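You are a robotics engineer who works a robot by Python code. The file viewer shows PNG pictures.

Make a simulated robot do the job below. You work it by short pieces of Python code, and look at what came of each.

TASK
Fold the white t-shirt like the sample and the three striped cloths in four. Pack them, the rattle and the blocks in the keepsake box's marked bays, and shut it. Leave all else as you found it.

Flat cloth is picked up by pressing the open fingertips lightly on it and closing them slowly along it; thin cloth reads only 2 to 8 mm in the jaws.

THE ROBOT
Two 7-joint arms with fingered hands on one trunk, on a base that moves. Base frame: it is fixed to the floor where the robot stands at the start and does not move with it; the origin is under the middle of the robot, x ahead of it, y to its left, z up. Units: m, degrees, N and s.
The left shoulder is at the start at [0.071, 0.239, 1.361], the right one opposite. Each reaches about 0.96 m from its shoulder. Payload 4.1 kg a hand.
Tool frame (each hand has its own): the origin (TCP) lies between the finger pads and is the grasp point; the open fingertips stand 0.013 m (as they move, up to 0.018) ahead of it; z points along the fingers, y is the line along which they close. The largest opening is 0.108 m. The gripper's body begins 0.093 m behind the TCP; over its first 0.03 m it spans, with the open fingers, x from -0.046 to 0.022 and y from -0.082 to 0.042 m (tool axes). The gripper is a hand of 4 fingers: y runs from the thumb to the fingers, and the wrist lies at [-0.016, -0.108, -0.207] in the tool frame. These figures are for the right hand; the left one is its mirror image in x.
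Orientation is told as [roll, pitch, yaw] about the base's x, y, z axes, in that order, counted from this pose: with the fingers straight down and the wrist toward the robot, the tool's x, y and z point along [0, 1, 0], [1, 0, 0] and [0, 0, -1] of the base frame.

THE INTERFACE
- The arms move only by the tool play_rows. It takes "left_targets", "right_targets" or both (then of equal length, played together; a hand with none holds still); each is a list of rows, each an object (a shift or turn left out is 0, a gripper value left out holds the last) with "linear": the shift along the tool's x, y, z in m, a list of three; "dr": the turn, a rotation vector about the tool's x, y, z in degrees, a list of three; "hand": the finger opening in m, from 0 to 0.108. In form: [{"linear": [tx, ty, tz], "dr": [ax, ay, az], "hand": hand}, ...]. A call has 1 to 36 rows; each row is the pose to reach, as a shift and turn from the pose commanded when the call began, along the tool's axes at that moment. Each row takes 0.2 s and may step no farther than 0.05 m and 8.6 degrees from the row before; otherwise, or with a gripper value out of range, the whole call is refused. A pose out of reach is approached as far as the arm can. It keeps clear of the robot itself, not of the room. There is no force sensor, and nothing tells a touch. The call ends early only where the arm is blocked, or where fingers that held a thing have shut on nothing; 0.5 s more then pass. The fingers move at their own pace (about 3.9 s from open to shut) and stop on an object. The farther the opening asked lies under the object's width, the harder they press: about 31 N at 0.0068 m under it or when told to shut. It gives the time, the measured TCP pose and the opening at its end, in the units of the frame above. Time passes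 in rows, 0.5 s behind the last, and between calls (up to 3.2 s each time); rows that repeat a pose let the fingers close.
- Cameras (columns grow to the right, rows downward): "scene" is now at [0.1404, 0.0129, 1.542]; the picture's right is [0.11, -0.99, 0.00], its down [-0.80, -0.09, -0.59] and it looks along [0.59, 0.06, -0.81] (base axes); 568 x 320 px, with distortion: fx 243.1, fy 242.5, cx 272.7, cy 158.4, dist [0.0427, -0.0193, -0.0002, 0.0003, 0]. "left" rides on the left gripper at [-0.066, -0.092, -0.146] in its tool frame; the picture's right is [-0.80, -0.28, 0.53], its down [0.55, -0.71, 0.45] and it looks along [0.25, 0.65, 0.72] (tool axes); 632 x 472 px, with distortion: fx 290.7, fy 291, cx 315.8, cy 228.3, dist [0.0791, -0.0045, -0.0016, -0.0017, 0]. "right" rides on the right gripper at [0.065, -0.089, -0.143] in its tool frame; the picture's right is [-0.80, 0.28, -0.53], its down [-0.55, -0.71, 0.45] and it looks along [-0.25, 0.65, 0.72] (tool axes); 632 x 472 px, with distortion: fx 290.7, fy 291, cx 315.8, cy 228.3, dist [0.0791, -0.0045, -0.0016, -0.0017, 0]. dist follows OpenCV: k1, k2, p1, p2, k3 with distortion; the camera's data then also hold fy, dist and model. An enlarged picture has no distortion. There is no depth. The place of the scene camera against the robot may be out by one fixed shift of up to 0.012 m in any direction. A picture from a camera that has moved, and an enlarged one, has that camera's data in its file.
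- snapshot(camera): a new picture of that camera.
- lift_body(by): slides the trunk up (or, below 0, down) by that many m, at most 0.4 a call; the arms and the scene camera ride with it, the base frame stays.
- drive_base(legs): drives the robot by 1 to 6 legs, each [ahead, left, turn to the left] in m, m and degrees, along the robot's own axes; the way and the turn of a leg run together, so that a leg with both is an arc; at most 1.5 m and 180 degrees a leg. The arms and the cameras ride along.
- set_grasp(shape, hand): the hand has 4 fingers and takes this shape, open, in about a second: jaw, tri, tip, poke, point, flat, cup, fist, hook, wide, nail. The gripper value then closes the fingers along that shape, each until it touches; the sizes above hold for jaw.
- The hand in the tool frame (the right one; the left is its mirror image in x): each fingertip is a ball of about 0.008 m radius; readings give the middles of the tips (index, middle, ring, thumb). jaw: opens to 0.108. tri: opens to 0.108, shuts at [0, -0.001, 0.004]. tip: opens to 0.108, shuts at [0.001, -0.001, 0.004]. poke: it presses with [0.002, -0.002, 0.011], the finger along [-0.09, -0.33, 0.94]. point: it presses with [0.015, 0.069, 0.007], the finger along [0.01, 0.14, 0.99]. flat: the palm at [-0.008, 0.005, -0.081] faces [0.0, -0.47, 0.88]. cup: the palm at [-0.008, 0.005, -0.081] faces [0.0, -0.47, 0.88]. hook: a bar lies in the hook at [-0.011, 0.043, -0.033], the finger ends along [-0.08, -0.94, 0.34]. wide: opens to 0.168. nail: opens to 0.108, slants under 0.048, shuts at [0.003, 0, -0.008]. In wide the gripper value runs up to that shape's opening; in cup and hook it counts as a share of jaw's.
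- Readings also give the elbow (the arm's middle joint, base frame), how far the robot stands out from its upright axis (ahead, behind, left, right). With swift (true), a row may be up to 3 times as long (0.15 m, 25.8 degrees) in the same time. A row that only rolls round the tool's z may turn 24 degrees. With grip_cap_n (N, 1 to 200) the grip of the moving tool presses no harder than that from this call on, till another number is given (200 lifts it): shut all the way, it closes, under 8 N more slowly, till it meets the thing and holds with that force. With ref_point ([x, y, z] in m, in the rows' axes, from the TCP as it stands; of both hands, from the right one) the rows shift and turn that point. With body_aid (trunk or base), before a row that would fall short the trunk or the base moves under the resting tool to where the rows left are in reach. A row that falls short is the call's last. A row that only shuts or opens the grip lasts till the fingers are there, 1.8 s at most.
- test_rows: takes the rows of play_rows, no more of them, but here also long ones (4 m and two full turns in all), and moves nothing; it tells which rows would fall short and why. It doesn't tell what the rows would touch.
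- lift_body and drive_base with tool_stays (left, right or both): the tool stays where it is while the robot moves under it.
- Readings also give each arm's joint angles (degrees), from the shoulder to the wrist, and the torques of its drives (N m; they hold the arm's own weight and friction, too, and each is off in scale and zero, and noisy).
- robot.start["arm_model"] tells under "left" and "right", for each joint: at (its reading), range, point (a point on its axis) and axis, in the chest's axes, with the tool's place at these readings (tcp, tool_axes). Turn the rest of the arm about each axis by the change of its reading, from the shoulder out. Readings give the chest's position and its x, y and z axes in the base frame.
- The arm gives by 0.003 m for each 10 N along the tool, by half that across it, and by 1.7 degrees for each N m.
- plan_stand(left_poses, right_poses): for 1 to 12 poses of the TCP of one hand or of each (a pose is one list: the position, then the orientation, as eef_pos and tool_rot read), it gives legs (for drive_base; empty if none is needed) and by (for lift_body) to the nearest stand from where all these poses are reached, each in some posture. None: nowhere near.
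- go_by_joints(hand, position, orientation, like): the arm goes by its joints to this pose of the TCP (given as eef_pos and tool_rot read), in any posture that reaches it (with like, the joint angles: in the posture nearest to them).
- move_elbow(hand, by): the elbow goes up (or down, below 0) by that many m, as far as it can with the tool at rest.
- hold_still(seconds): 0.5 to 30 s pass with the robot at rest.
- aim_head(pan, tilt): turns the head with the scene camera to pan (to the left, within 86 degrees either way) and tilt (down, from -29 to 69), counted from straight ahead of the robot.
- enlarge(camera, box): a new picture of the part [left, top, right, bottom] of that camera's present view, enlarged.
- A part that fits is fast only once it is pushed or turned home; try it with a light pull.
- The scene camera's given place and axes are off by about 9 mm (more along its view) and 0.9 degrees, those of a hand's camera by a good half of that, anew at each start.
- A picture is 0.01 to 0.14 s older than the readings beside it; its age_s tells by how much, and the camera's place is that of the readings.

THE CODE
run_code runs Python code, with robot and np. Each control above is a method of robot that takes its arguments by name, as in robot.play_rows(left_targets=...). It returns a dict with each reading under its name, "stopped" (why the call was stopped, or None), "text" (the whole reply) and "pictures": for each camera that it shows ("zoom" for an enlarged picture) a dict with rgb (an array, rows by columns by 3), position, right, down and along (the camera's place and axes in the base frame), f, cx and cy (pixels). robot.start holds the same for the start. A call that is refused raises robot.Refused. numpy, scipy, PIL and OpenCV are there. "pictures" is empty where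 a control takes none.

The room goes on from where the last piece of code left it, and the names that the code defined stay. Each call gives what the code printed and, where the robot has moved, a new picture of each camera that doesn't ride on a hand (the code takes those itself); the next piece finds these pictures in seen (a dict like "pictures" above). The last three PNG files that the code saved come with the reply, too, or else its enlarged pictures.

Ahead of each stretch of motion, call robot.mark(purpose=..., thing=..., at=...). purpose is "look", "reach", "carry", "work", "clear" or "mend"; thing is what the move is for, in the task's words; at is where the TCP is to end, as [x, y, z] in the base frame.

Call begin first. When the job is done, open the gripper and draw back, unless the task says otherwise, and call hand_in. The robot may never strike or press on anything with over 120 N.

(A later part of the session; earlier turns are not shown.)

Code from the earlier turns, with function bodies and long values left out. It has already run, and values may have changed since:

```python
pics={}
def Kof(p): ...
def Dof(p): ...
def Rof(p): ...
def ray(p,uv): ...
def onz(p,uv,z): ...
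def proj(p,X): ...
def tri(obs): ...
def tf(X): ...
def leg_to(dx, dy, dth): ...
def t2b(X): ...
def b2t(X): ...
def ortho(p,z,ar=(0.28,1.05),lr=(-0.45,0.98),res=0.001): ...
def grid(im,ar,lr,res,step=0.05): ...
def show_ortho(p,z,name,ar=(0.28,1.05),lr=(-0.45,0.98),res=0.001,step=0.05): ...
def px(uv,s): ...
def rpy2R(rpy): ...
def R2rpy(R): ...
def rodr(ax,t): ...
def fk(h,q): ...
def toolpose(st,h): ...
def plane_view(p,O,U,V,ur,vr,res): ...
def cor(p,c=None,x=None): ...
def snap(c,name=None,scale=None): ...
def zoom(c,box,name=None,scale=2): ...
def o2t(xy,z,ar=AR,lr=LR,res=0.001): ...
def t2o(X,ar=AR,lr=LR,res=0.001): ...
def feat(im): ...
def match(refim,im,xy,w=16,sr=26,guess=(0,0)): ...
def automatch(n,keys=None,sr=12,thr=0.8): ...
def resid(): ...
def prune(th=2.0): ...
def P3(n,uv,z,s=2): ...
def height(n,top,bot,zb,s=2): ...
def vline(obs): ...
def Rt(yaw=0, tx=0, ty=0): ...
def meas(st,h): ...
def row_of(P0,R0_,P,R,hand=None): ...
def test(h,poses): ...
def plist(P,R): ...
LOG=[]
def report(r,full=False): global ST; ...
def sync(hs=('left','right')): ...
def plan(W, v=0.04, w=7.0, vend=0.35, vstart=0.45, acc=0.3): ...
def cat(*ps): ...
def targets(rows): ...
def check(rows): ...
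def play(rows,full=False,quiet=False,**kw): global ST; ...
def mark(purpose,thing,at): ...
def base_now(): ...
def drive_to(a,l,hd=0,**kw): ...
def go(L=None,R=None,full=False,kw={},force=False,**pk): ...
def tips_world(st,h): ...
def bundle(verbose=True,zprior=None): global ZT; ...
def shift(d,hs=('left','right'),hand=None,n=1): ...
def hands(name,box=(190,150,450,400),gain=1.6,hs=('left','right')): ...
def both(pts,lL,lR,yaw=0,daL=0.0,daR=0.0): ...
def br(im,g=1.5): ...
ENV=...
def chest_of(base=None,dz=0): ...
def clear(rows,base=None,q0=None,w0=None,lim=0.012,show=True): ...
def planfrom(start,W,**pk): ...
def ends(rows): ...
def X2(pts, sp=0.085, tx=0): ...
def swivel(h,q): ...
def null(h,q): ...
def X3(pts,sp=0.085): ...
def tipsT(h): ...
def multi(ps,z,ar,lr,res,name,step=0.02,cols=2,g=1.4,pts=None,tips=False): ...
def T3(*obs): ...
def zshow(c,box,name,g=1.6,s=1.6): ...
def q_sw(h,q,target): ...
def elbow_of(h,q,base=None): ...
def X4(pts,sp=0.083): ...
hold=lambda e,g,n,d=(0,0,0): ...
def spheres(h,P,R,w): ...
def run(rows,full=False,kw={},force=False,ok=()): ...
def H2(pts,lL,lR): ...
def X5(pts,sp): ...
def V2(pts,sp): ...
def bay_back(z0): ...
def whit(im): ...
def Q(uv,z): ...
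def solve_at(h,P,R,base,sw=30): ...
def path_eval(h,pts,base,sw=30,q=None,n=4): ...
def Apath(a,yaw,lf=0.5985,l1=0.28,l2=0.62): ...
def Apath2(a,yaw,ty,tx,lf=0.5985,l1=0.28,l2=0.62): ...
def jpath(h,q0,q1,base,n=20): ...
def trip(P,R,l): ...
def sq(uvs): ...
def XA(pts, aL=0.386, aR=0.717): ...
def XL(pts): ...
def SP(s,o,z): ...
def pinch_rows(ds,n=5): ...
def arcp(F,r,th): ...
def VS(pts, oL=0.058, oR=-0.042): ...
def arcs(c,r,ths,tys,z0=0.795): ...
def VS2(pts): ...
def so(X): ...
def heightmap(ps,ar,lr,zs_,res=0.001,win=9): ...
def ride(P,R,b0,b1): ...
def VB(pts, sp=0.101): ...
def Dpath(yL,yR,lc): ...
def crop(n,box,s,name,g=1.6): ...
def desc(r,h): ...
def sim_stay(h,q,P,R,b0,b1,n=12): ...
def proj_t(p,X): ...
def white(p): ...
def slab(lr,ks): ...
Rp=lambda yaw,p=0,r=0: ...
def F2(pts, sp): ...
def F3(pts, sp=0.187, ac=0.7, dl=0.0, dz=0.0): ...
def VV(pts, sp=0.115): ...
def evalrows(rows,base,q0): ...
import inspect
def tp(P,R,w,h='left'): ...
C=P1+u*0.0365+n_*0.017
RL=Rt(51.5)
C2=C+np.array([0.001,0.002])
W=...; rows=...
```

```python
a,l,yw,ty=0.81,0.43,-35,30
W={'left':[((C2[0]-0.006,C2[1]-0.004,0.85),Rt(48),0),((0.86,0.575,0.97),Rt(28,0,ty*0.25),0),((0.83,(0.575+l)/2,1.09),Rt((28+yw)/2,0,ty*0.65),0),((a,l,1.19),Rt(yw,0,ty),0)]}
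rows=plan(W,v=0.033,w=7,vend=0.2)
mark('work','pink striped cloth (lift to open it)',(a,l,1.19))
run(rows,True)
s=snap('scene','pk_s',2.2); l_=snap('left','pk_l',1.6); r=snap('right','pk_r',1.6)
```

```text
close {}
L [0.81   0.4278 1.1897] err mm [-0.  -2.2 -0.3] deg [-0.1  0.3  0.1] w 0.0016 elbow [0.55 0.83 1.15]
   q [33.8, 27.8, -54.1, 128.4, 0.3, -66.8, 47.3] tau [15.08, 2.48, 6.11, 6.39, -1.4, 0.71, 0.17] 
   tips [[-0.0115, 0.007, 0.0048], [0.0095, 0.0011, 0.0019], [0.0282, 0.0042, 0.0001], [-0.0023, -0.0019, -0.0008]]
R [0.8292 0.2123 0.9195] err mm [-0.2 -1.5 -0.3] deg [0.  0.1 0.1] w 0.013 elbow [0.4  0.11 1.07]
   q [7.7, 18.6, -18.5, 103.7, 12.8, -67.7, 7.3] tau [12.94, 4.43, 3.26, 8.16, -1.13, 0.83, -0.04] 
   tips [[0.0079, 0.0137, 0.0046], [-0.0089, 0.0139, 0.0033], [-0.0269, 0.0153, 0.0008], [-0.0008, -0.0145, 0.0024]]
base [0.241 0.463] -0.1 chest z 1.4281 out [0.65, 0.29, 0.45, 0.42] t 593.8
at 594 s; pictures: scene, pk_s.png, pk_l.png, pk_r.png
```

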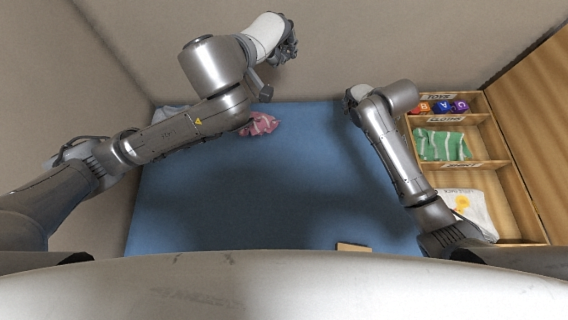

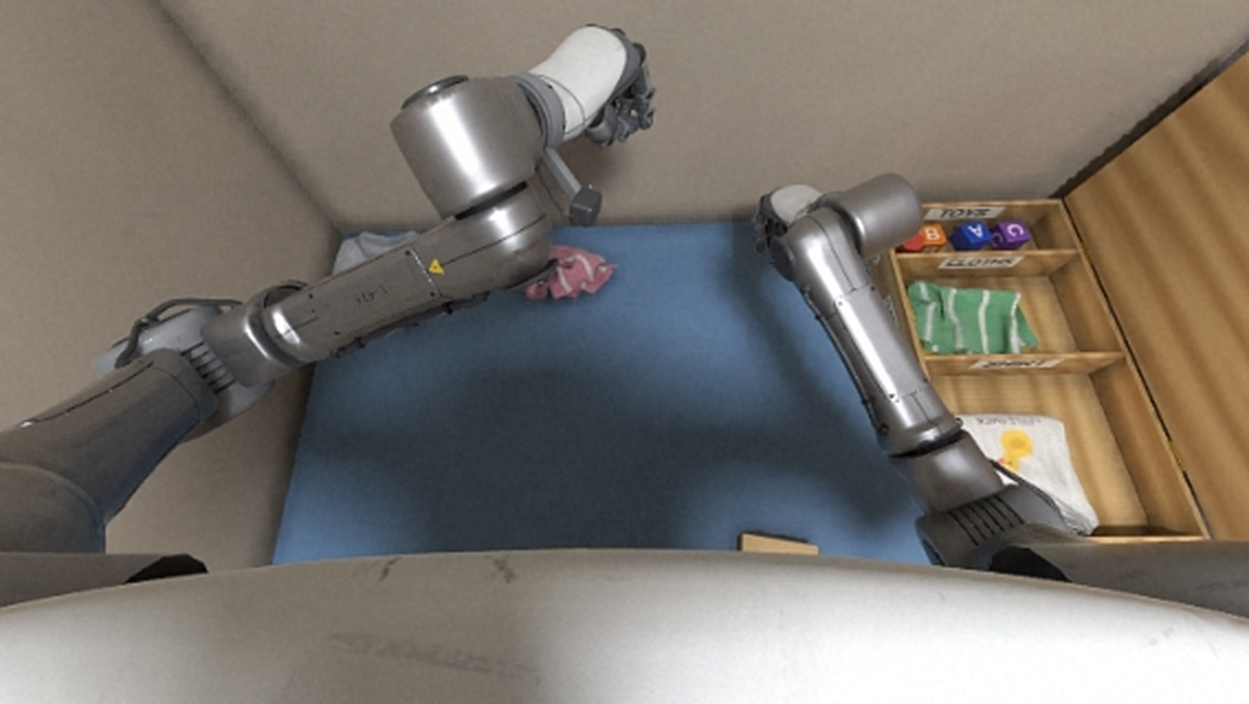

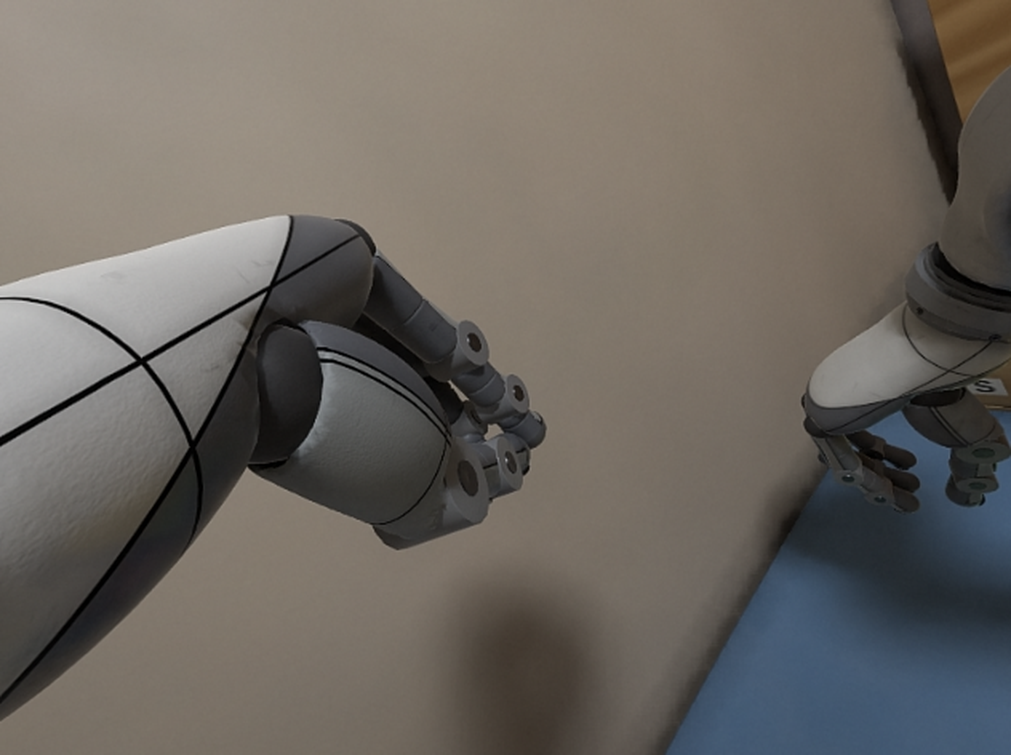

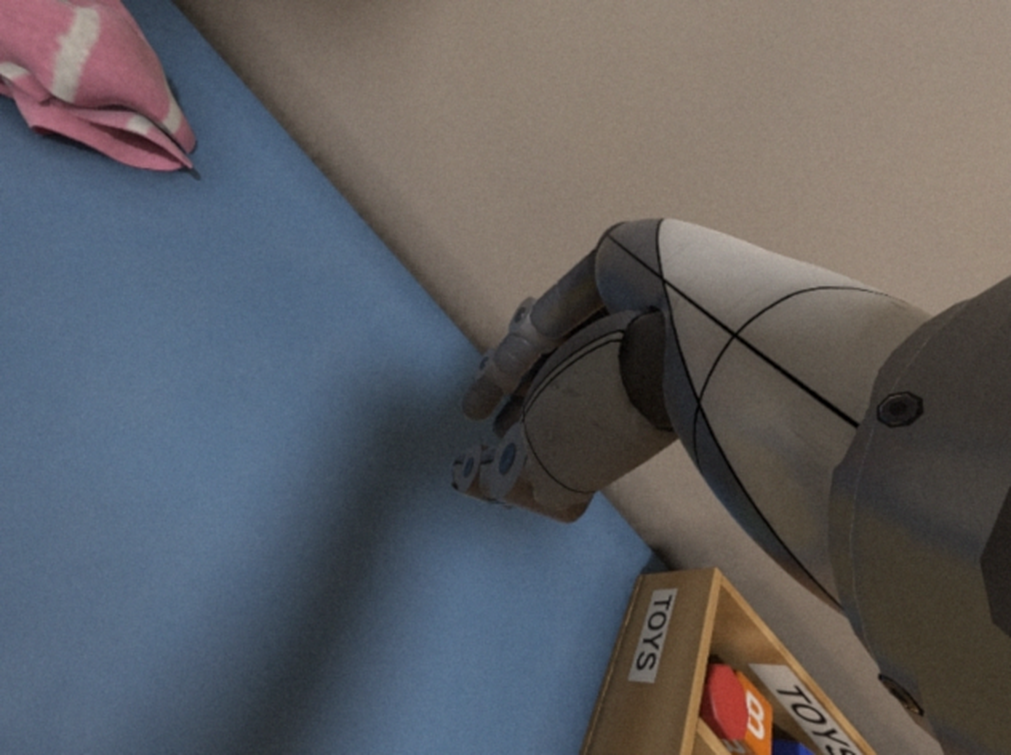

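```python
ENV['pink']=((0.825,0.95),(0.44,0.66),(0.78,0.83))
W={'left':[((0.815,0.56,1.03),Rt(-25,0,12),0.036),((0.835,0.665,0.90),Rt(-25),0.036)]}
rows=plan(W,v=0.045,w=7,vend=0.3); clear(rows,lim=0.05)
mark('mend','pink striped cloth (corner slipped, regrasp)',(0.835,0.665,0.90))
run(rows)
zl=zshow('left',(290,100,490,330),'pz_l',1.6,2.0)
zs=zshow('scene',(215,100,295,150),'pz_s',1.3,2.0)
```

```text
left ik worst [0.    0.001 7.   ] q end [ 23.  44. -55. 100.  22. -47.  38.] elbow end [0.48 0.93 1.17] l range [0.84 0.93]
close: {('left', 'leftwall'): (-0.054, 10, 25)}
close {('left', 'leftwall'): (-0.054, 10, 25)}
Traceback (most recent call last):
  File "code281", line 6, in <module>
    run(rows)
    ~~~^^^^^^
  File "code53", line 17, in run
    if bad and not force: raise RuntimeError('NOT RUN, would touch '+str(bad))
                          ^^^^^^^^^^^^^^^^^^^^^^^^^^^^^^^^^^^^^^^^^^^^^^^^^^^^
RuntimeError: NOT RUN, would touch {('left', 'leftwall'): (-0.054, 10, 25)}
at 594 s; pictures: scene
```

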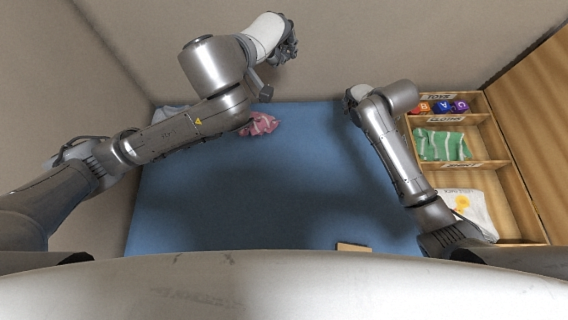

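```python
for (a,l,yw) in [(0.85,0.66,15),(0.86,0.66,25),(0.85,0.65,5)]:
    W={'left':[((0.825,0.55,1.03),Rt((yw-35)/2+8,0,12),0.036),((a,l,0.90),Rt(yw),0.036)]}
    rows=plan(W,v=0.045,w=7,vend=0.3); print(a,l,yw,len(rows['left'])); clear(rows,lim=0.08)
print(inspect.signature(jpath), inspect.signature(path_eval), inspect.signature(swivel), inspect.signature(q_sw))
```

```text
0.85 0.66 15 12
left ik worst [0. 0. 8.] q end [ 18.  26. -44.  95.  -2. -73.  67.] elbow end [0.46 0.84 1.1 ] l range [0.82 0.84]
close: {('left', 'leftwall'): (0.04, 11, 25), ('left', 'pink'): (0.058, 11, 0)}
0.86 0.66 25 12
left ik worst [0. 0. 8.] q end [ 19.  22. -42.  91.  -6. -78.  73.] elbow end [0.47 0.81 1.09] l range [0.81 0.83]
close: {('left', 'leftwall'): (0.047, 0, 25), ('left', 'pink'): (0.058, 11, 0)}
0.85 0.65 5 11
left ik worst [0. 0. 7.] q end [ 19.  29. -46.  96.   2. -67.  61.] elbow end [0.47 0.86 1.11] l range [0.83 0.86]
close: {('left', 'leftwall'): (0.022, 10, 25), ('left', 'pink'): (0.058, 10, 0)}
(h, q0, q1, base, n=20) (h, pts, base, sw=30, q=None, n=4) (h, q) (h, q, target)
at 594 s; pictures: none, as the robot has not moved
```

```python
a,l,yw=0.855,0.66,20
W={'left':[((0.825,0.55,1.03),Rt((yw-35)/2+8,0,12),0.036),((a,l,0.90),Rt(yw),0.036)]}
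rows=plan(W,v=0.045,w=7,vend=0.3)
mark('mend','pink striped cloth (corner slipped, regrasp)',(a,l,0.90))
run(rows)
l_=snap('left','pk_l',1.6)
zl=zshow('left',(320,200,560,460),'pz_l',1.6,2.0)
zs=zshow('scene',(215,100,295,150),'pz_s',1.3,2.0)
```

```text
close {}
L [0.855  0.6585 0.9001] err mm [-0.  -1.5  0.1] deg [-0.  0. -0.] w 0.0375 elbow [0.47 0.83 1.1 ]
R [0.8291 0.2125 0.9196] err mm [-0.2 -1.3 -0.2] deg [0.  0.1 0.1] w 0.013 elbow [0.4  0.11 1.07]
base [0.241 0.463] -0.1 chest z 1.4273 out [0.67, 0.29, 0.45, 0.42] t 596.7
at 597 s; pictures: scene, pk_l.png, pz_l.png, pz_s.png
```

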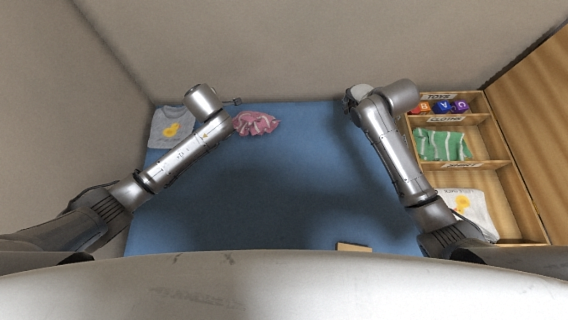

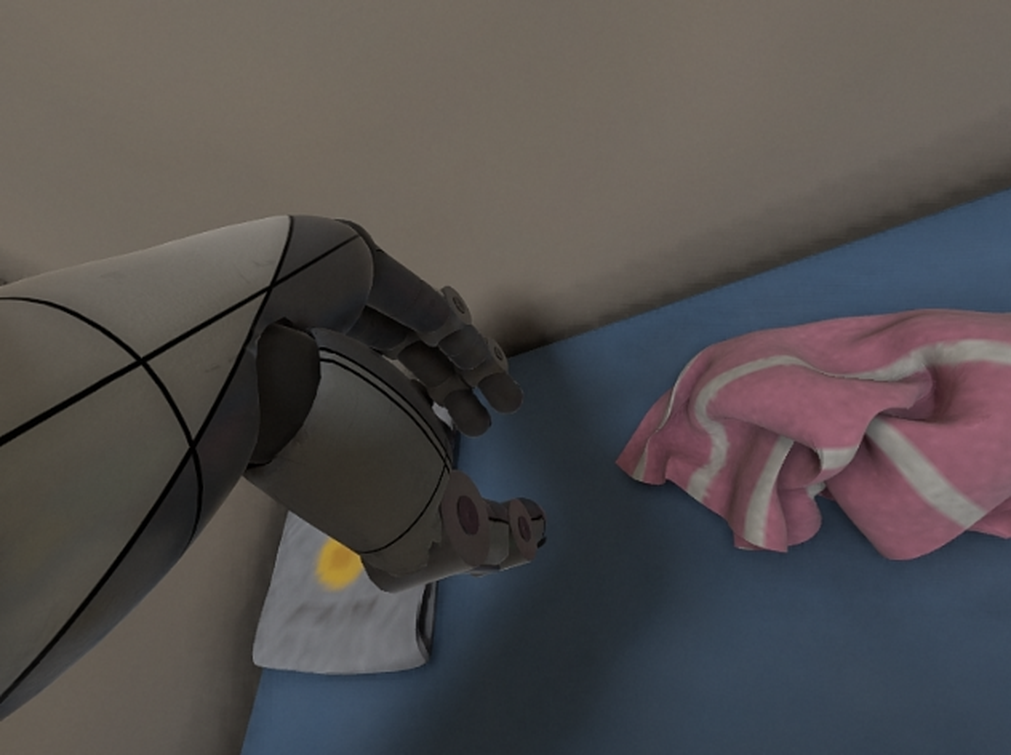

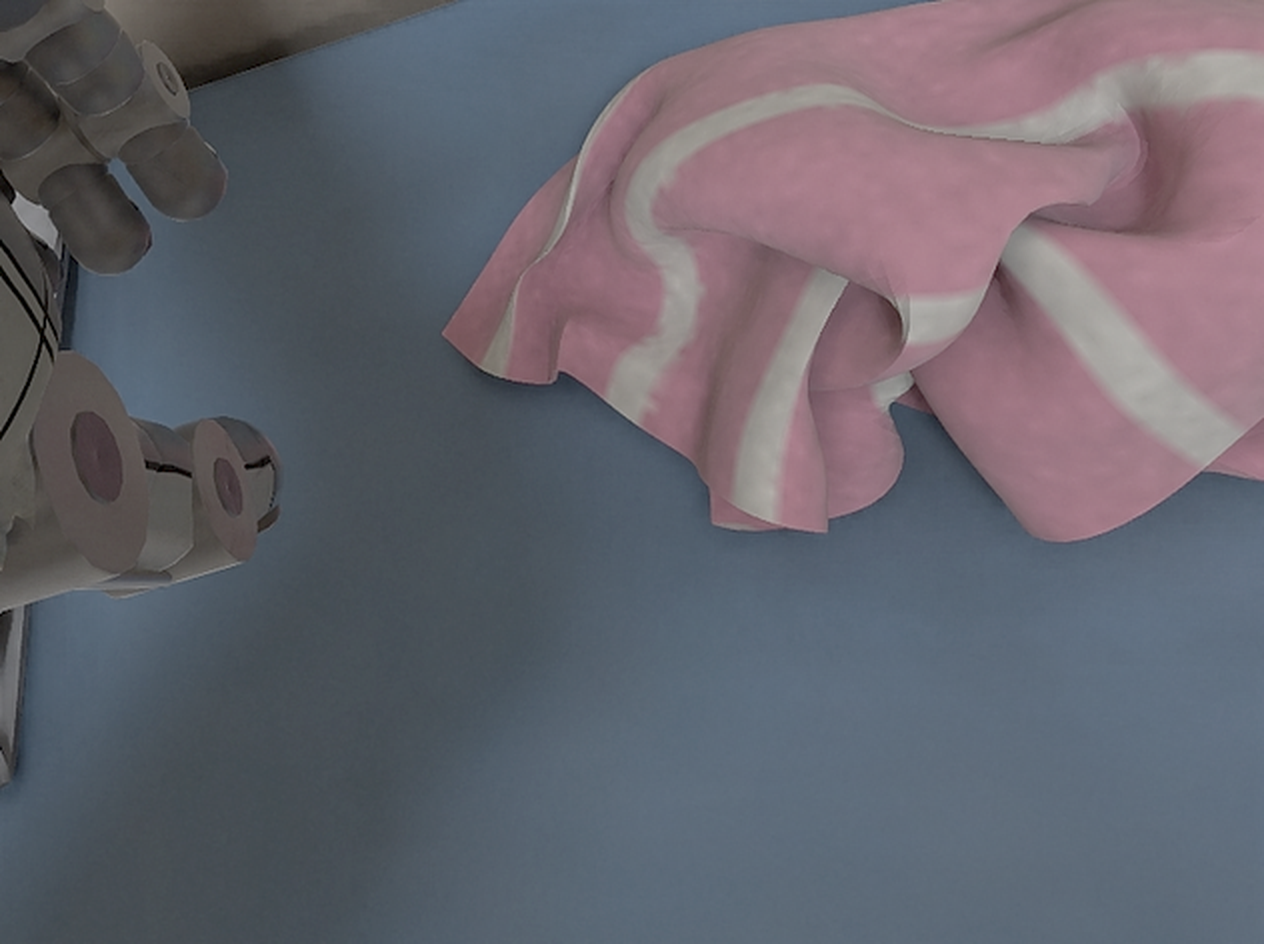

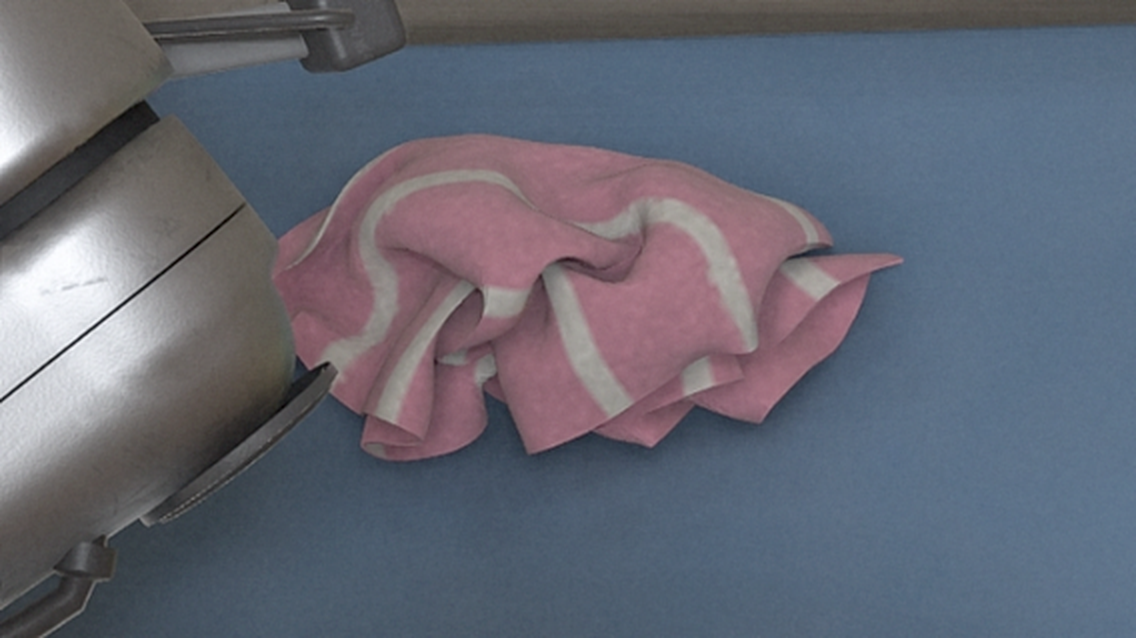

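```python
for i in range(1,len(LOG)-1):
    for h in ('left','right'):
        a,b,c=LOG[i-1],LOG[i],LOG[i+1]
        if a[h+'_grip_width']>0.018 and b[h+'_grip_width']<0.014 and meas(b,h)[0][2]<0.83:
            P0,_=meas(a,h); P,R=meas(b,h); t=np.array(b[h+'_fingertips'])*1000; t2=np.array(c[h+'_fingertips'])*1000
            yaw=np.degrees(np.arctan2(R[1,1],R[0,1]))
            print(i,h[0],'t',b['clock'],np.round(P,3),'z0 %.4f z %.4f'%(P0[2],P[2]),'yaw %.0f'%yaw,'w0',a[h+'_grip_width'],'w',b[h+'_grip_width'],'y',np.round(t[:,1],1),'thz',t[3,2].round(1),'| next y',np.round(t2[:,1],1),'thz',t2[3,2].round(1),'z %.3f'%meas(c,h)[0][2])
```

```text
4 l t 19.6 [0.58  0.371 0.795] z0 0.7929 z 0.7948 yaw -0 w0 0.0598 w 0.0 y [ 4.1  4.8  0.3 -9.2] thz 4.6 | next y [ 4.1  1.9  0.3 -8.4] thz 4.4 z 0.926
4 r t 19.6 [0.574 0.074 0.794] z0 0.7925 z 0.7935 yaw 0 w0 0.0593 w 0.0 y [ 1.8  2.6 -0.5 -8.7] thz 4.0 | next y [ 1.8  2.9 -0.5 -8.7] thz 4.0 z 0.926
11 l t 38.2 [0.573 0.363 0.796] z0 0.7941 z 0.7956 yaw -90 w0 0.0347 w 0.0 y [ 0.3  2.7  0.9 -9.4] thz 3.5 | next y [ 1.7  1.6 -0.2 -9.4] thz 3.5 z 1.127
11 r t 38.2 [0.652 0.366 0.795] z0 0.7943 z 0.7954 yaw 90 w0 0.0363 w 0.0 y [ 6.7  6.2 -0.2 -5.6] thz 3.0 | next y [ 6.7  6.4 -0.2 -4.6] thz 2.4 z 1.125
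31 l t 129.7 [0.581 0.347 0.795] z0 0.7937 z 0.7953 yaw -17 w0 0.0347 w 0.0 y [ 5.2  6.5 -1.2 -8.1] thz 4.3 | next y [ 4.8  5.3 -0.3 -8.1] thz 4.3 z 0.936
31 r t 129.7 [0.583 0.224 0.795] z0 0.7940 z 0.7949 yaw 17 w0 0.0373 w 0.0 y [  3.9   4.9   1.4 -10.6] thz 1.5 | next y [ 3.2  3.6 -0.9 -9.1] thz 3.0 z 0.936
42 l t 167.8 [0.488 0.211 0.794] z0 0.7933 z 0.7939 yaw -90 w0 0.0344 w 0.0 y [ 4.8  1.3 -0.4 -7.2] thz 3.6 | next y [ 4.8  0.2 -0.4 -5.7] thz 4.1 z 0.801
42 r t 167.8 [0.692 0.193 0.793] z0 0.7933 z 0.7934 yaw 87 w0 0.0318 w 0.0 y [ 4.   5.4 -0.1 -6.1] thz 3.2 | next y [ 4.   5.5 -0.1 -4.2] thz 2.7 z 0.802
48 l t 192.5 [0.595 0.242 0.795] z0 0.7937 z 0.7952 yaw -20 w0 0.0364 w 0.0 y [ 4.   3.6  0.2 -8.8] thz 4.1 | next y [ 5.3  3.5  0.2 -7.4] thz 3.5 z 0.940
48 r t 192.5 [0.596 0.125 0.794] z0 0.7939 z 0.7940 yaw 19 w0 0.0356 w 0.0 y [ 4.8  0.9 -0.4 -6. ] thz 3.2 | next y [ 5.4  0.9 -0.4 -5.2] thz 2.9 z 0.941
77 l t 282.4 [0.387 0.598 0.794] z0 0.7937 z 0.7939 yaw -86 w0 0.036 w 0.0 y [  2.7   3.4  -0.5 -10.2] thz 3.8 | next y [ 2.7  3.4 -0.5 -9.8] thz 3.7 z 0.865
77 r t 282.4 [0.72  0.6   0.794] z0 0.7940 z 0.7943 yaw 84 w0 0.0369 w 0.0 y [  2.9   1.3   1.  -10.6] thz 4.1 | next y [ 4.2  1.3  1.  -8.5] thz 3.3 z 0.865
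82 l t 301.8 [0.692 0.272 0.826] z0 0.8263 z 0.8264 yaw -72 w0 0.0545 w 0.0 y [ 1.7  2.   0.5 -8.4] thz 4.6 | next y [ 0.6  0.9  0.5 -8.4] thz 4.6 z 1.107
95 l t 344.6 [0.441 0.465 0.795] z0 0.7940 z 0.7946 yaw 14 w0 0.0295 w 0.0 y [  1.8   3.9  -0.1 -11.1] thz 3.6 | next y [  1.8   3.8  -0.1 -11.7] thz 4.0 z 0.821
95 r t 344.6 [0.674 0.454 0.794] z0 0.7938 z 0.7940 yaw 66 w0 0.0302 w 0.0 y [  2.    0.   -0.1 -10.2] thz 3.3 | next y [ 3.1 -0.1 -0.1 -8. ] thz 3.3 z 0.836
101 l t 362.0 [0.401 0.624 0.796] z0 0.7961 z 0.7962 yaw -6 w0 0.0369 w 0.0 y [ 10.5   5.7   1.8 -10.4] thz 3.7 | next y [ 8.8  4.1  0.3 -5.3] thz 3.5 z 0.882
101 r t 362.0 [0.437 0.532 0.798] z0 0.7973 z 0.7980 yaw 49 w0 0.034 w 0.0 y [ 11.    8.4   4.1 -11. ] thz 5.4 | next y [ 9.9  4.7  2.1 -3.9] thz 2.9 z 0.882
105 l t 377.4 [0.719 0.691 0.813] z0 0.8757 z 0.8128 yaw 11 w0 0.0266 w 0.0122 y [ 14.   13.7  14.8 -14.4] thz 2.7 | next y [ 37.   38.4  38.2 -38.2] thz 3.5 z 0.870
105 r t 377.4 [0.589 0.571 0.804] z0 0.8752 z 0.8042 yaw 73 w0 0.0271 w 0.0067 y [ 10.4  10.    5.1 -11.7] thz 3.1 | next y [ 39.4  38.1  37.5 -38.2] thz 3.1 z 0.870
109 l t 390.2 [0.662 0.721 0.797] z0 0.7971 z 0.7972 yaw -7 w0 0.0538 w 0.0 y [  3.6   5.4   0.  -16.6] thz 3.7 | next y [  4.5   4.8   0.  -16.6] thz 3.7 z 0.871
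109 r t 390.2 [0.7   0.628 0.797] z0 0.7972 z 0.7967 yaw 42 w0 0.054 w 0.0 y [  3.2   3.2   0.4 -16.8] thz 2.9 | next y [  3.1   3.4   0.4 -15.8] thz 3.4 z 0.870
122 r t 431.8 [ 0.828 -0.121  0.804] z0 0.8041 z 0.8043 yaw -90 w0 0.0333 w 0.0 y [  2.2   3.6   2.8 -12.9] thz 4.0 | next y [ 4.2 -1.   0.5 -7.7] thz 2.9 z 0.874
128 l t 454.4 [0.656 0.193 0.794] z0 0.7934 z 0.7943 yaw -25 w0 0.0297 w 0.0 y [ 2.   0.3  0.2 -9.1] thz 4.3 | next y [ 6.6 -4.5  4.   0.8] thz 0.5 z 0.830
131 l t 464.0 [0.589 0.186 0.792] z0 0.8592 z 0.7921 yaw -90 w0 0.0409 w 0.0 y [-1.6 -8.3  0.1 -5.8] thz -1.0 | next y [-0.7 -8.3  0.1 -4.2] thz -1.0 z 0.792
133 r t 468.5 [0.71  0.219 0.793] z0 0.7929 z 0.7934 yaw 84 w0 0.0318 w 0.0 y [ 1.6  3.3  1.2 -7.2] thz 3.5 | next y [ 2.9  0.7 -2.1 -5.7] thz 3.5 z 0.869
136 l t 474.6 [0.615 0.149 0.794] z0 0.7928 z 0.7936 yaw -80 w0 0.0357 w 0.0 y [ 2.3  2.7  0.1 -8.1] thz 3.8 | next y [ 4.1  4.3  0.1 -6.6] thz 4.0 z 0.879
146 l t 514.0 [0.604 0.232 0.794] z0 0.7936 z 0.7937 yaw -74 w0 0.0259 w 0.0 y [-0.4  4.  -0.1 -3.7] thz 1.6 | next y [ 0.8  2.3 -0.1 -3.7] thz 1.6 z 0.965
146 r t 514.0 [0.787 0.278 0.793] z0 0.7936 z 0.7934 yaw 99 w0 0.0269 w 0.0043 y [11.5  7.5  4.5  0.4] thz -1.3 | next y [10.7  6.3  2.4  0.4] thz -1.3 z 0.965
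150 l t 535.9 [0.603 0.252 0.796] z0 0.7950 z 0.7965 yaw -90 w0 0.0444 w 0.0 y [ -0.7   4.3  -0.5 -13.6] thz 4.4 | next y [  2.1   0.4  -0.5 -10.3] thz 2.8 z 0.804
155 l t 552.0 [0.693 0.304 0.794] z0 0.7937 z 0.7944 yaw -20 w0 0.0363 w 0.0 y [ 2.6  4.3  1.2 -9.2] thz 3.0 | next y [ 2.6  3.7  1.2 -8.6] thz 2.8 z 0.974
155 r t 552.0 [0.691 0.194 0.795] z0 0.7936 z 0.7947 yaw 20 w0 0.037 w 0.0 y [  3.4   3.4  -1.4 -10.6] thz 3.1 | next y [ 3.9  2.9 -1.4 -8.8] thz 3.3 z 0.975
169 l t 589.6 [0.895 0.62  0.795] z0 0.7932 z 0.7948 yaw 51 w0 0.0312 w 0.0 y [ 5.6  6.2 -0.3 -5.6] thz 4.7 | next y [ 7.   1.1  4.2 -1.9] thz -0.8 z 1.190
at 597 s; pictures: none, as the robot has not moved
```

```python
for nm,uv in [('corner',(443,333)),('s1',(492,372)),('ridge',(552,383)),('ridge2',(565,372)),('s2',(628,412)),('edge',(695,465)),('under',(712,525)),('sedge',(530,200))]:
    print(nm,np.round(P3('pz_l',uv,0.782),4),np.round(P3('pz_l',uv,0.795),4))
zr=zshow('right',(0,0,150,130),'pz_r',1.4,2.0)
zl2=zshow('left',(370,220,470,320),'pz_l2',1.8,2.0)
multi([pics['pz_l'],pics['pz_s']],0.783,(0.80,0.96),(0.54,0.70),0.00025,'pm',0.01)
```

```text
corner [0.8876 0.6551 0.782 ] [0.8828 0.6507 0.795 ]
s1 [0.8757 0.644  0.782 ] [0.8714 0.6401 0.795 ]
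ridge [0.8707 0.6302 0.782 ] [0.8668 0.627  0.795 ]
ridge2 [0.8728 0.6268 0.782 ] [0.8687 0.6238 0.795 ]
s2 [0.8616 0.6146 0.782 ] [0.8581 0.6123 0.795 ]
edge [0.8487 0.6033 0.782 ] [0.8458 0.6015 0.795 ]
under [0.8364 0.6027 0.782 ] [0.8342 0.6009 0.795 ]
sedge [0.9181 0.6279 0.782 ] [0.9118 0.6249 0.795 ]
at 597 s; pictures: pz_r.png, pz_l2.png, pm.png
```

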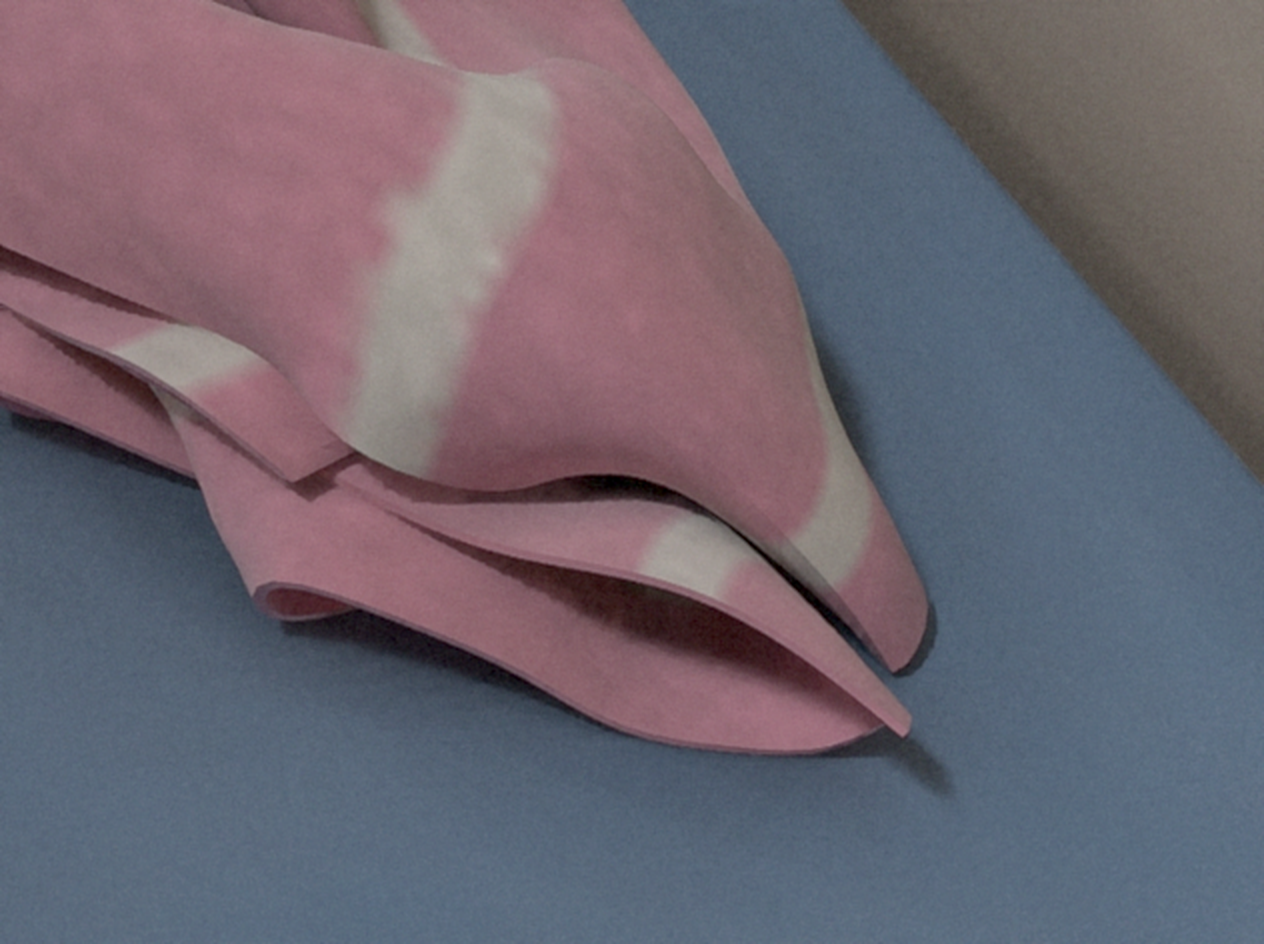

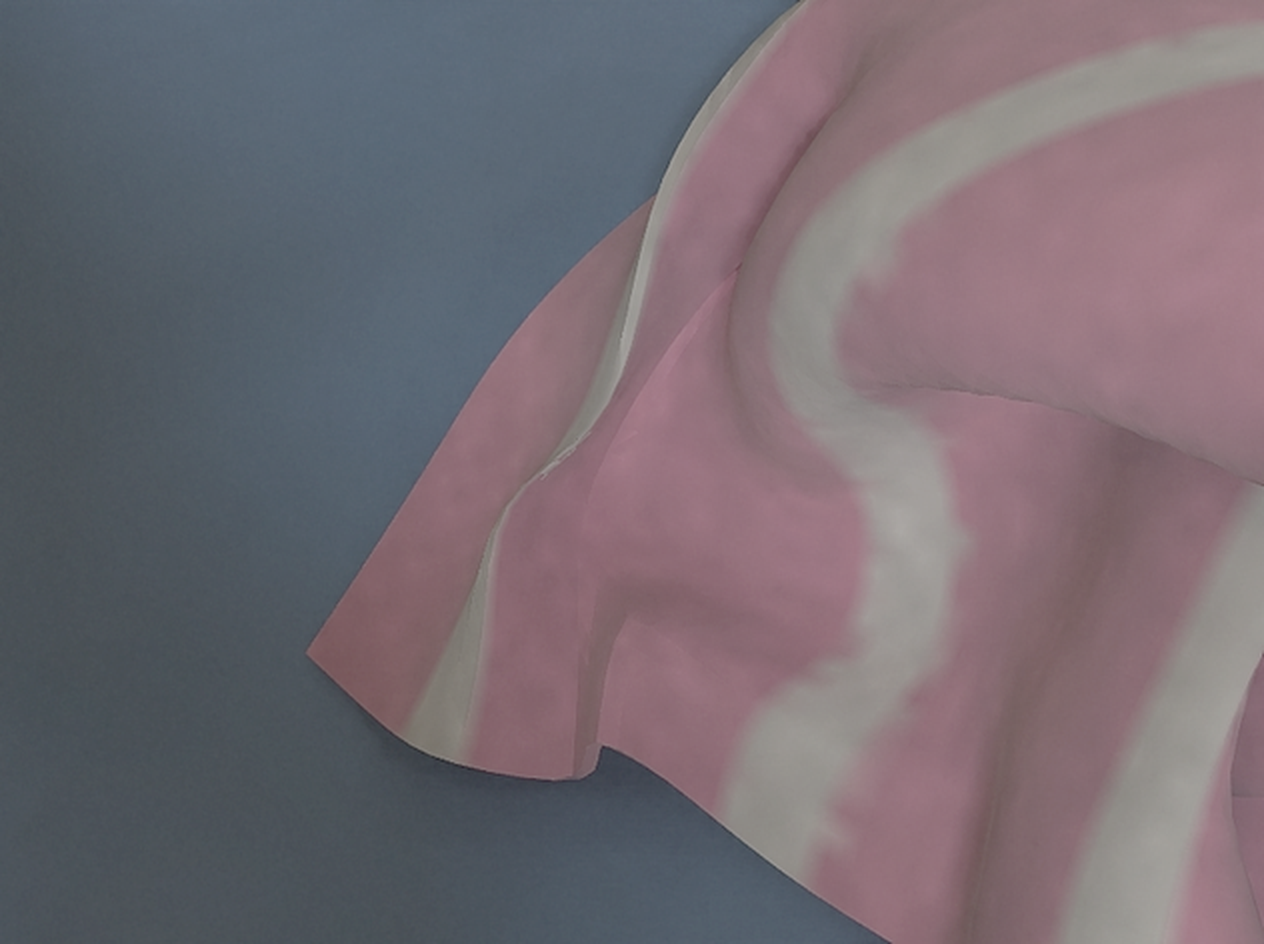

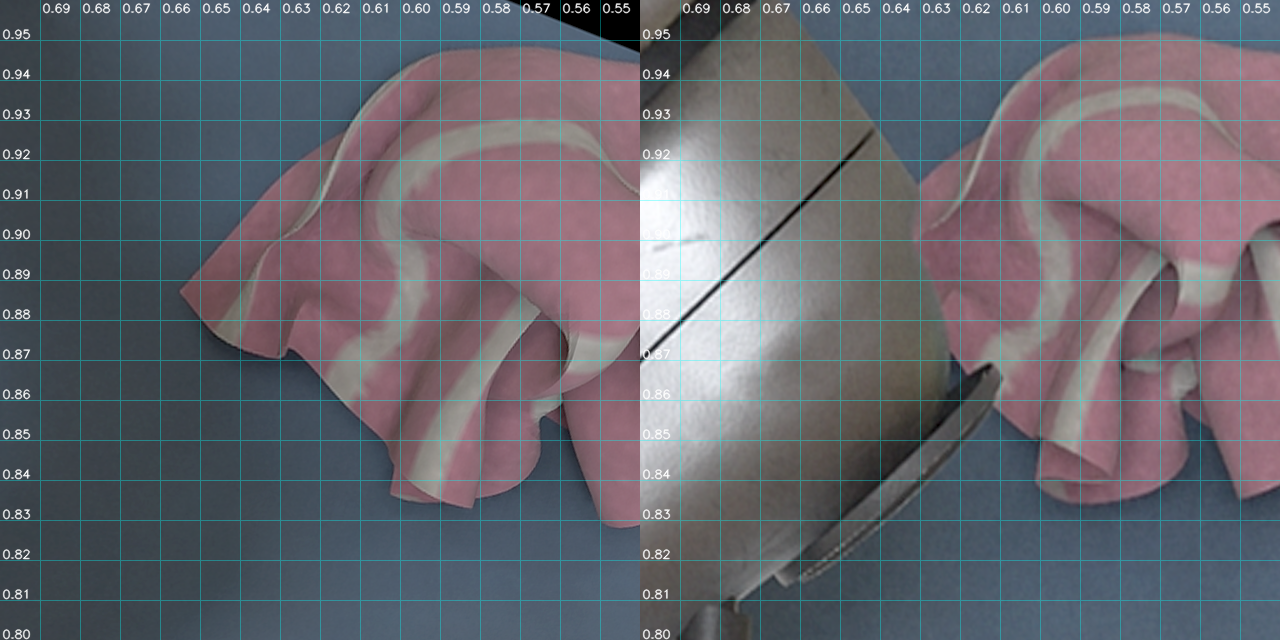

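```python
C=np.array([0.8825,0.6175]); RL=Rt(48)
mark('mend','pink striped cloth (regrasp the corner)',(C[0],C[1],0.7904))
W={'left':[((0.875,0.63,0.855),Rt(41),0.030),((C[0],C[1],0.822),RL,0.030),((C[0],C[1],0.7906),RL,0.030)]}
rows=plan(W,v=0.025,w=7,vend=0.2); clear(rows,lim=0.05)
run(rows,True,ok=('pink',))
print(tipsT('left'))
zl=zshow('left',(230,150,450,360),'pz_l',1.6,1.8)
zs=zshow('scene',(205,95,295,150),'pz_s',1.3,1.8)
```

```text
left ik worst [0.    0.001 8.   ] q end [ 27.   5. -43.  55. -15. -73.  99.] elbow end [0.51 0.7  1.09] l range [0.7  0.81]
close: {('left', 'table'): (0.015, 8, 13), ('left', 'pink'): (-0.016, 8, 14)}
close {('left', 'pink'): (-0.016, 8, 14)}
L [0.8831 0.616  0.7931] err mm [ 0.6 -1.5  2.5] deg [-0.2  0.1 -0.1] w 0.0307 elbow [0.51 0.7  1.1 ]
   q [26.9, 5.3, -43.3, 55.0, -15.5, -73.7, 99.6] tau [14.91, -2.08, 1.54, 5.31, -0.76, 0.15, 0.12] 
   tips [[-0.0091, 0.0218, 0.0034], [0.01, 0.0214, 0.0043], [0.0267, 0.0227, -0.0005], [0.001, -0.0239, 0.0029]]
R [0.8288 0.2118 0.9195] err mm [-0.6 -2.  -0.3] deg [-0.1  0.1  0.1] w 0.013 elbow [0.4  0.11 1.07]
   q [7.7, 18.6, -18.5, 103.7, 12.8, -67.7, 7.3] tau [13.73, 4.37, 3.36, 7.88, -1.04, 0.94, 0.0] 
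   tips [[0.0079, 0.0137, 0.0046], [-0.0089, 0.0139, 0.0033], [-0.0269, 0.0153, 0.0008], [-0.0008, -0.0145, 0.0024]]
base [0.241 0.463] -0.1 chest z 1.4281 out [0.69, 0.29, 0.32, 0.42] t 598.8
[[0.9044 0.6262 0.7898]
 [0.8899 0.6386 0.7889]
 [0.8784 0.6507 0.7937]
 [0.8664 0.5989 0.7901]]
at 599 s; pictures: scene, pz_l.png, pz_s.png
```

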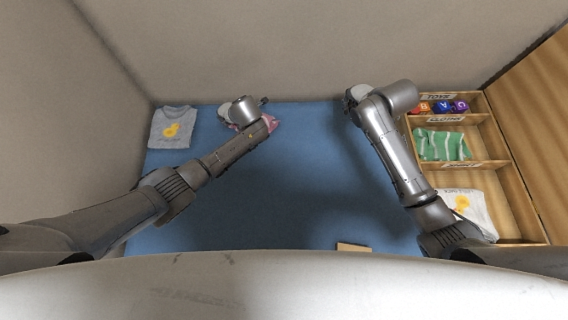

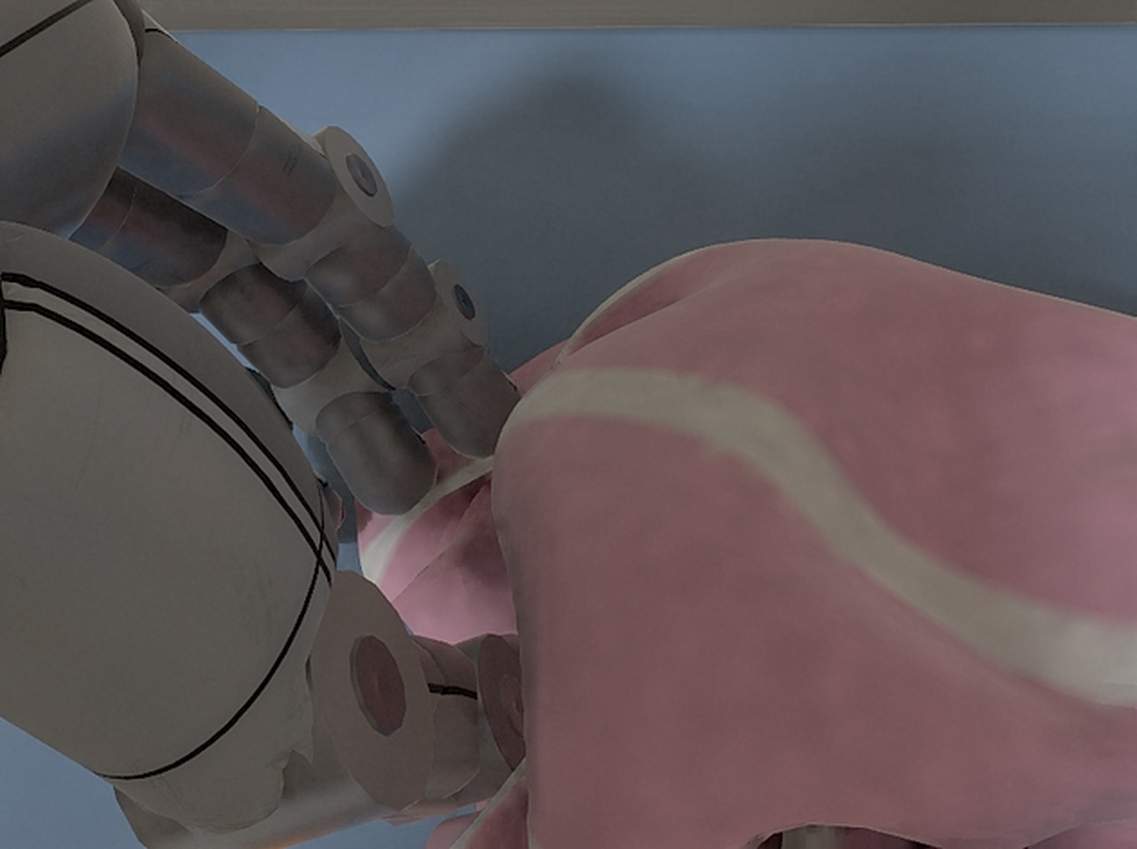

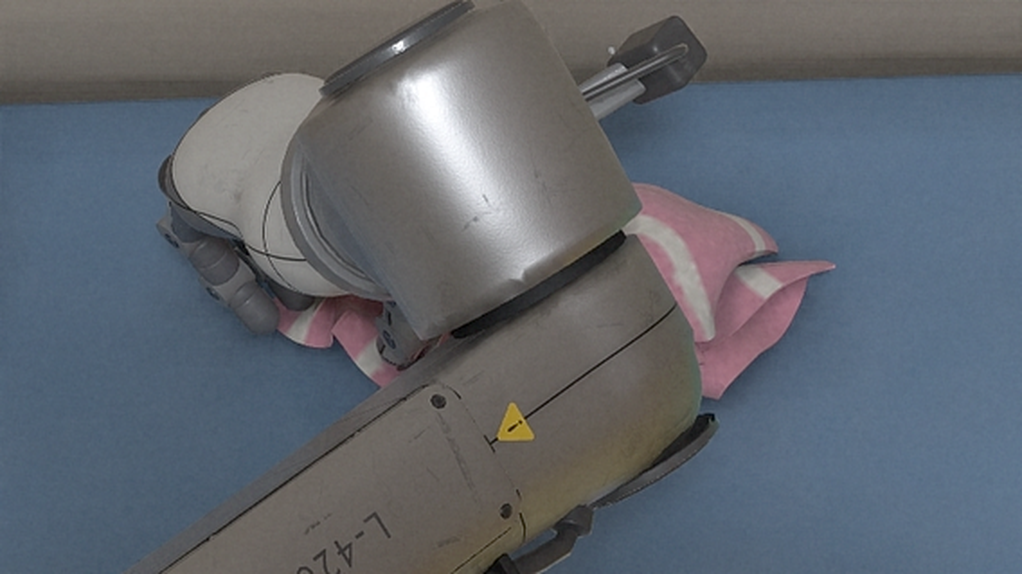

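```python
r=play(shift((0,0,0),('left',),hand=0,n=1),full=True)
mark('work','pink striped cloth (lift to open it)',(0.81,0.43,1.19))
rows=plan({'left':[((C[0]-0.004,C[1]-0.004,0.842),RL,0)]},v=0.02,vstart=0.3,vend=0.6)
run(rows,True,ok=('pink',))
zl=zshow('left',(230,150,510,430),'pz_l',1.6,1.8)
zs=zshow('scene',(205,95,295,150),'pz_s',1.3,1.8)
```

```text
L [0.8835 0.6148 0.7943] err mm [ 1.  -2.7  3.7] deg [-0.2 -0.1  0. ] w 0.0 elbow [0.51 0.7  1.1 ]
   q [26.9, 5.3, -43.3, 55.2, -15.5, -73.7, 99.6] tau [13.3, -0.32, 1.86, 5.01, -0.61, 0.02, -0.01] 
   tips [[-0.009, 0.0031, 0.0053], [0.0104, 0.0046, 0.0048], [0.0261, 0.0002, 0.0019], [-0.0015, -0.0071, 0.0039]]
R [0.8288 0.2118 0.9195] err mm [-0.5 -2.1 -0.3] deg [-0.1  0.1  0.1] w 0.013 elbow [0.4  0.11 1.07]
   q [7.7, 18.6, -18.5, 103.6, 12.9, -67.6, 7.3] tau [13.65, 4.26, 3.36, 8.21, -1.14, 0.84, 0.01] 
   tips [[0.0079, 0.0137, 0.0046], [-0.0089, 0.0139, 0.0033], [-0.0269, 0.0153, 0.0008], [-0.0008, -0.0145, 0.0024]]
base [0.241 0.463] -0.1 chest z 1.428 out [0.69, 0.29, 0.32, 0.42] t 601.3
close {('left', 'pink'): (-0.012, 0, 13)}
L [0.8785 0.6118 0.8425] err mm [-0.  -1.7  0.5] deg [-0.1  0.1 -0.1] w 0.0 elbow [0.5  0.71 1.09]
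   q [25.0, 6.6, -40.8, 67.1, -16.0, -82.4, 94.5] tau [17.04, -1.34, 2.13, 7.21, -1.49, -0.09, 0.11] 
   tips [[-0.0086, 0.0036, 0.0056], [0.0104, 0.0046, 0.0048], [0.0261, 0.0002, 0.0019], [-0.0017, -0.0051, 0.0027]]
R [0.8291 0.212  0.9196] err mm [-0.2 -1.8 -0.2] deg [0.  0.1 0.1] w 0.013 elbow [0.4  0.11 1.07]
   q [7.7, 18.6, -18.5, 103.7, 12.8, -67.7, 7.3] tau [13.3, 4.16, 3.42, 8.33, -1.2, 0.88, 0.0] 
   tips [[0.0079, 0.0137, 0.0046], [-0.0089, 0.0139, 0.0033], [-0.0269, 0.0153, 0.0008], [-0.0008, -0.0145, 0.0024]]
base [0.241 0.463] -0.1 chest z 1.4279 out [0.68, 0.29, 0.33, 0.42] t 602.8
at 603 s; pictures: scene, pz_l.png, pz_s.png
```

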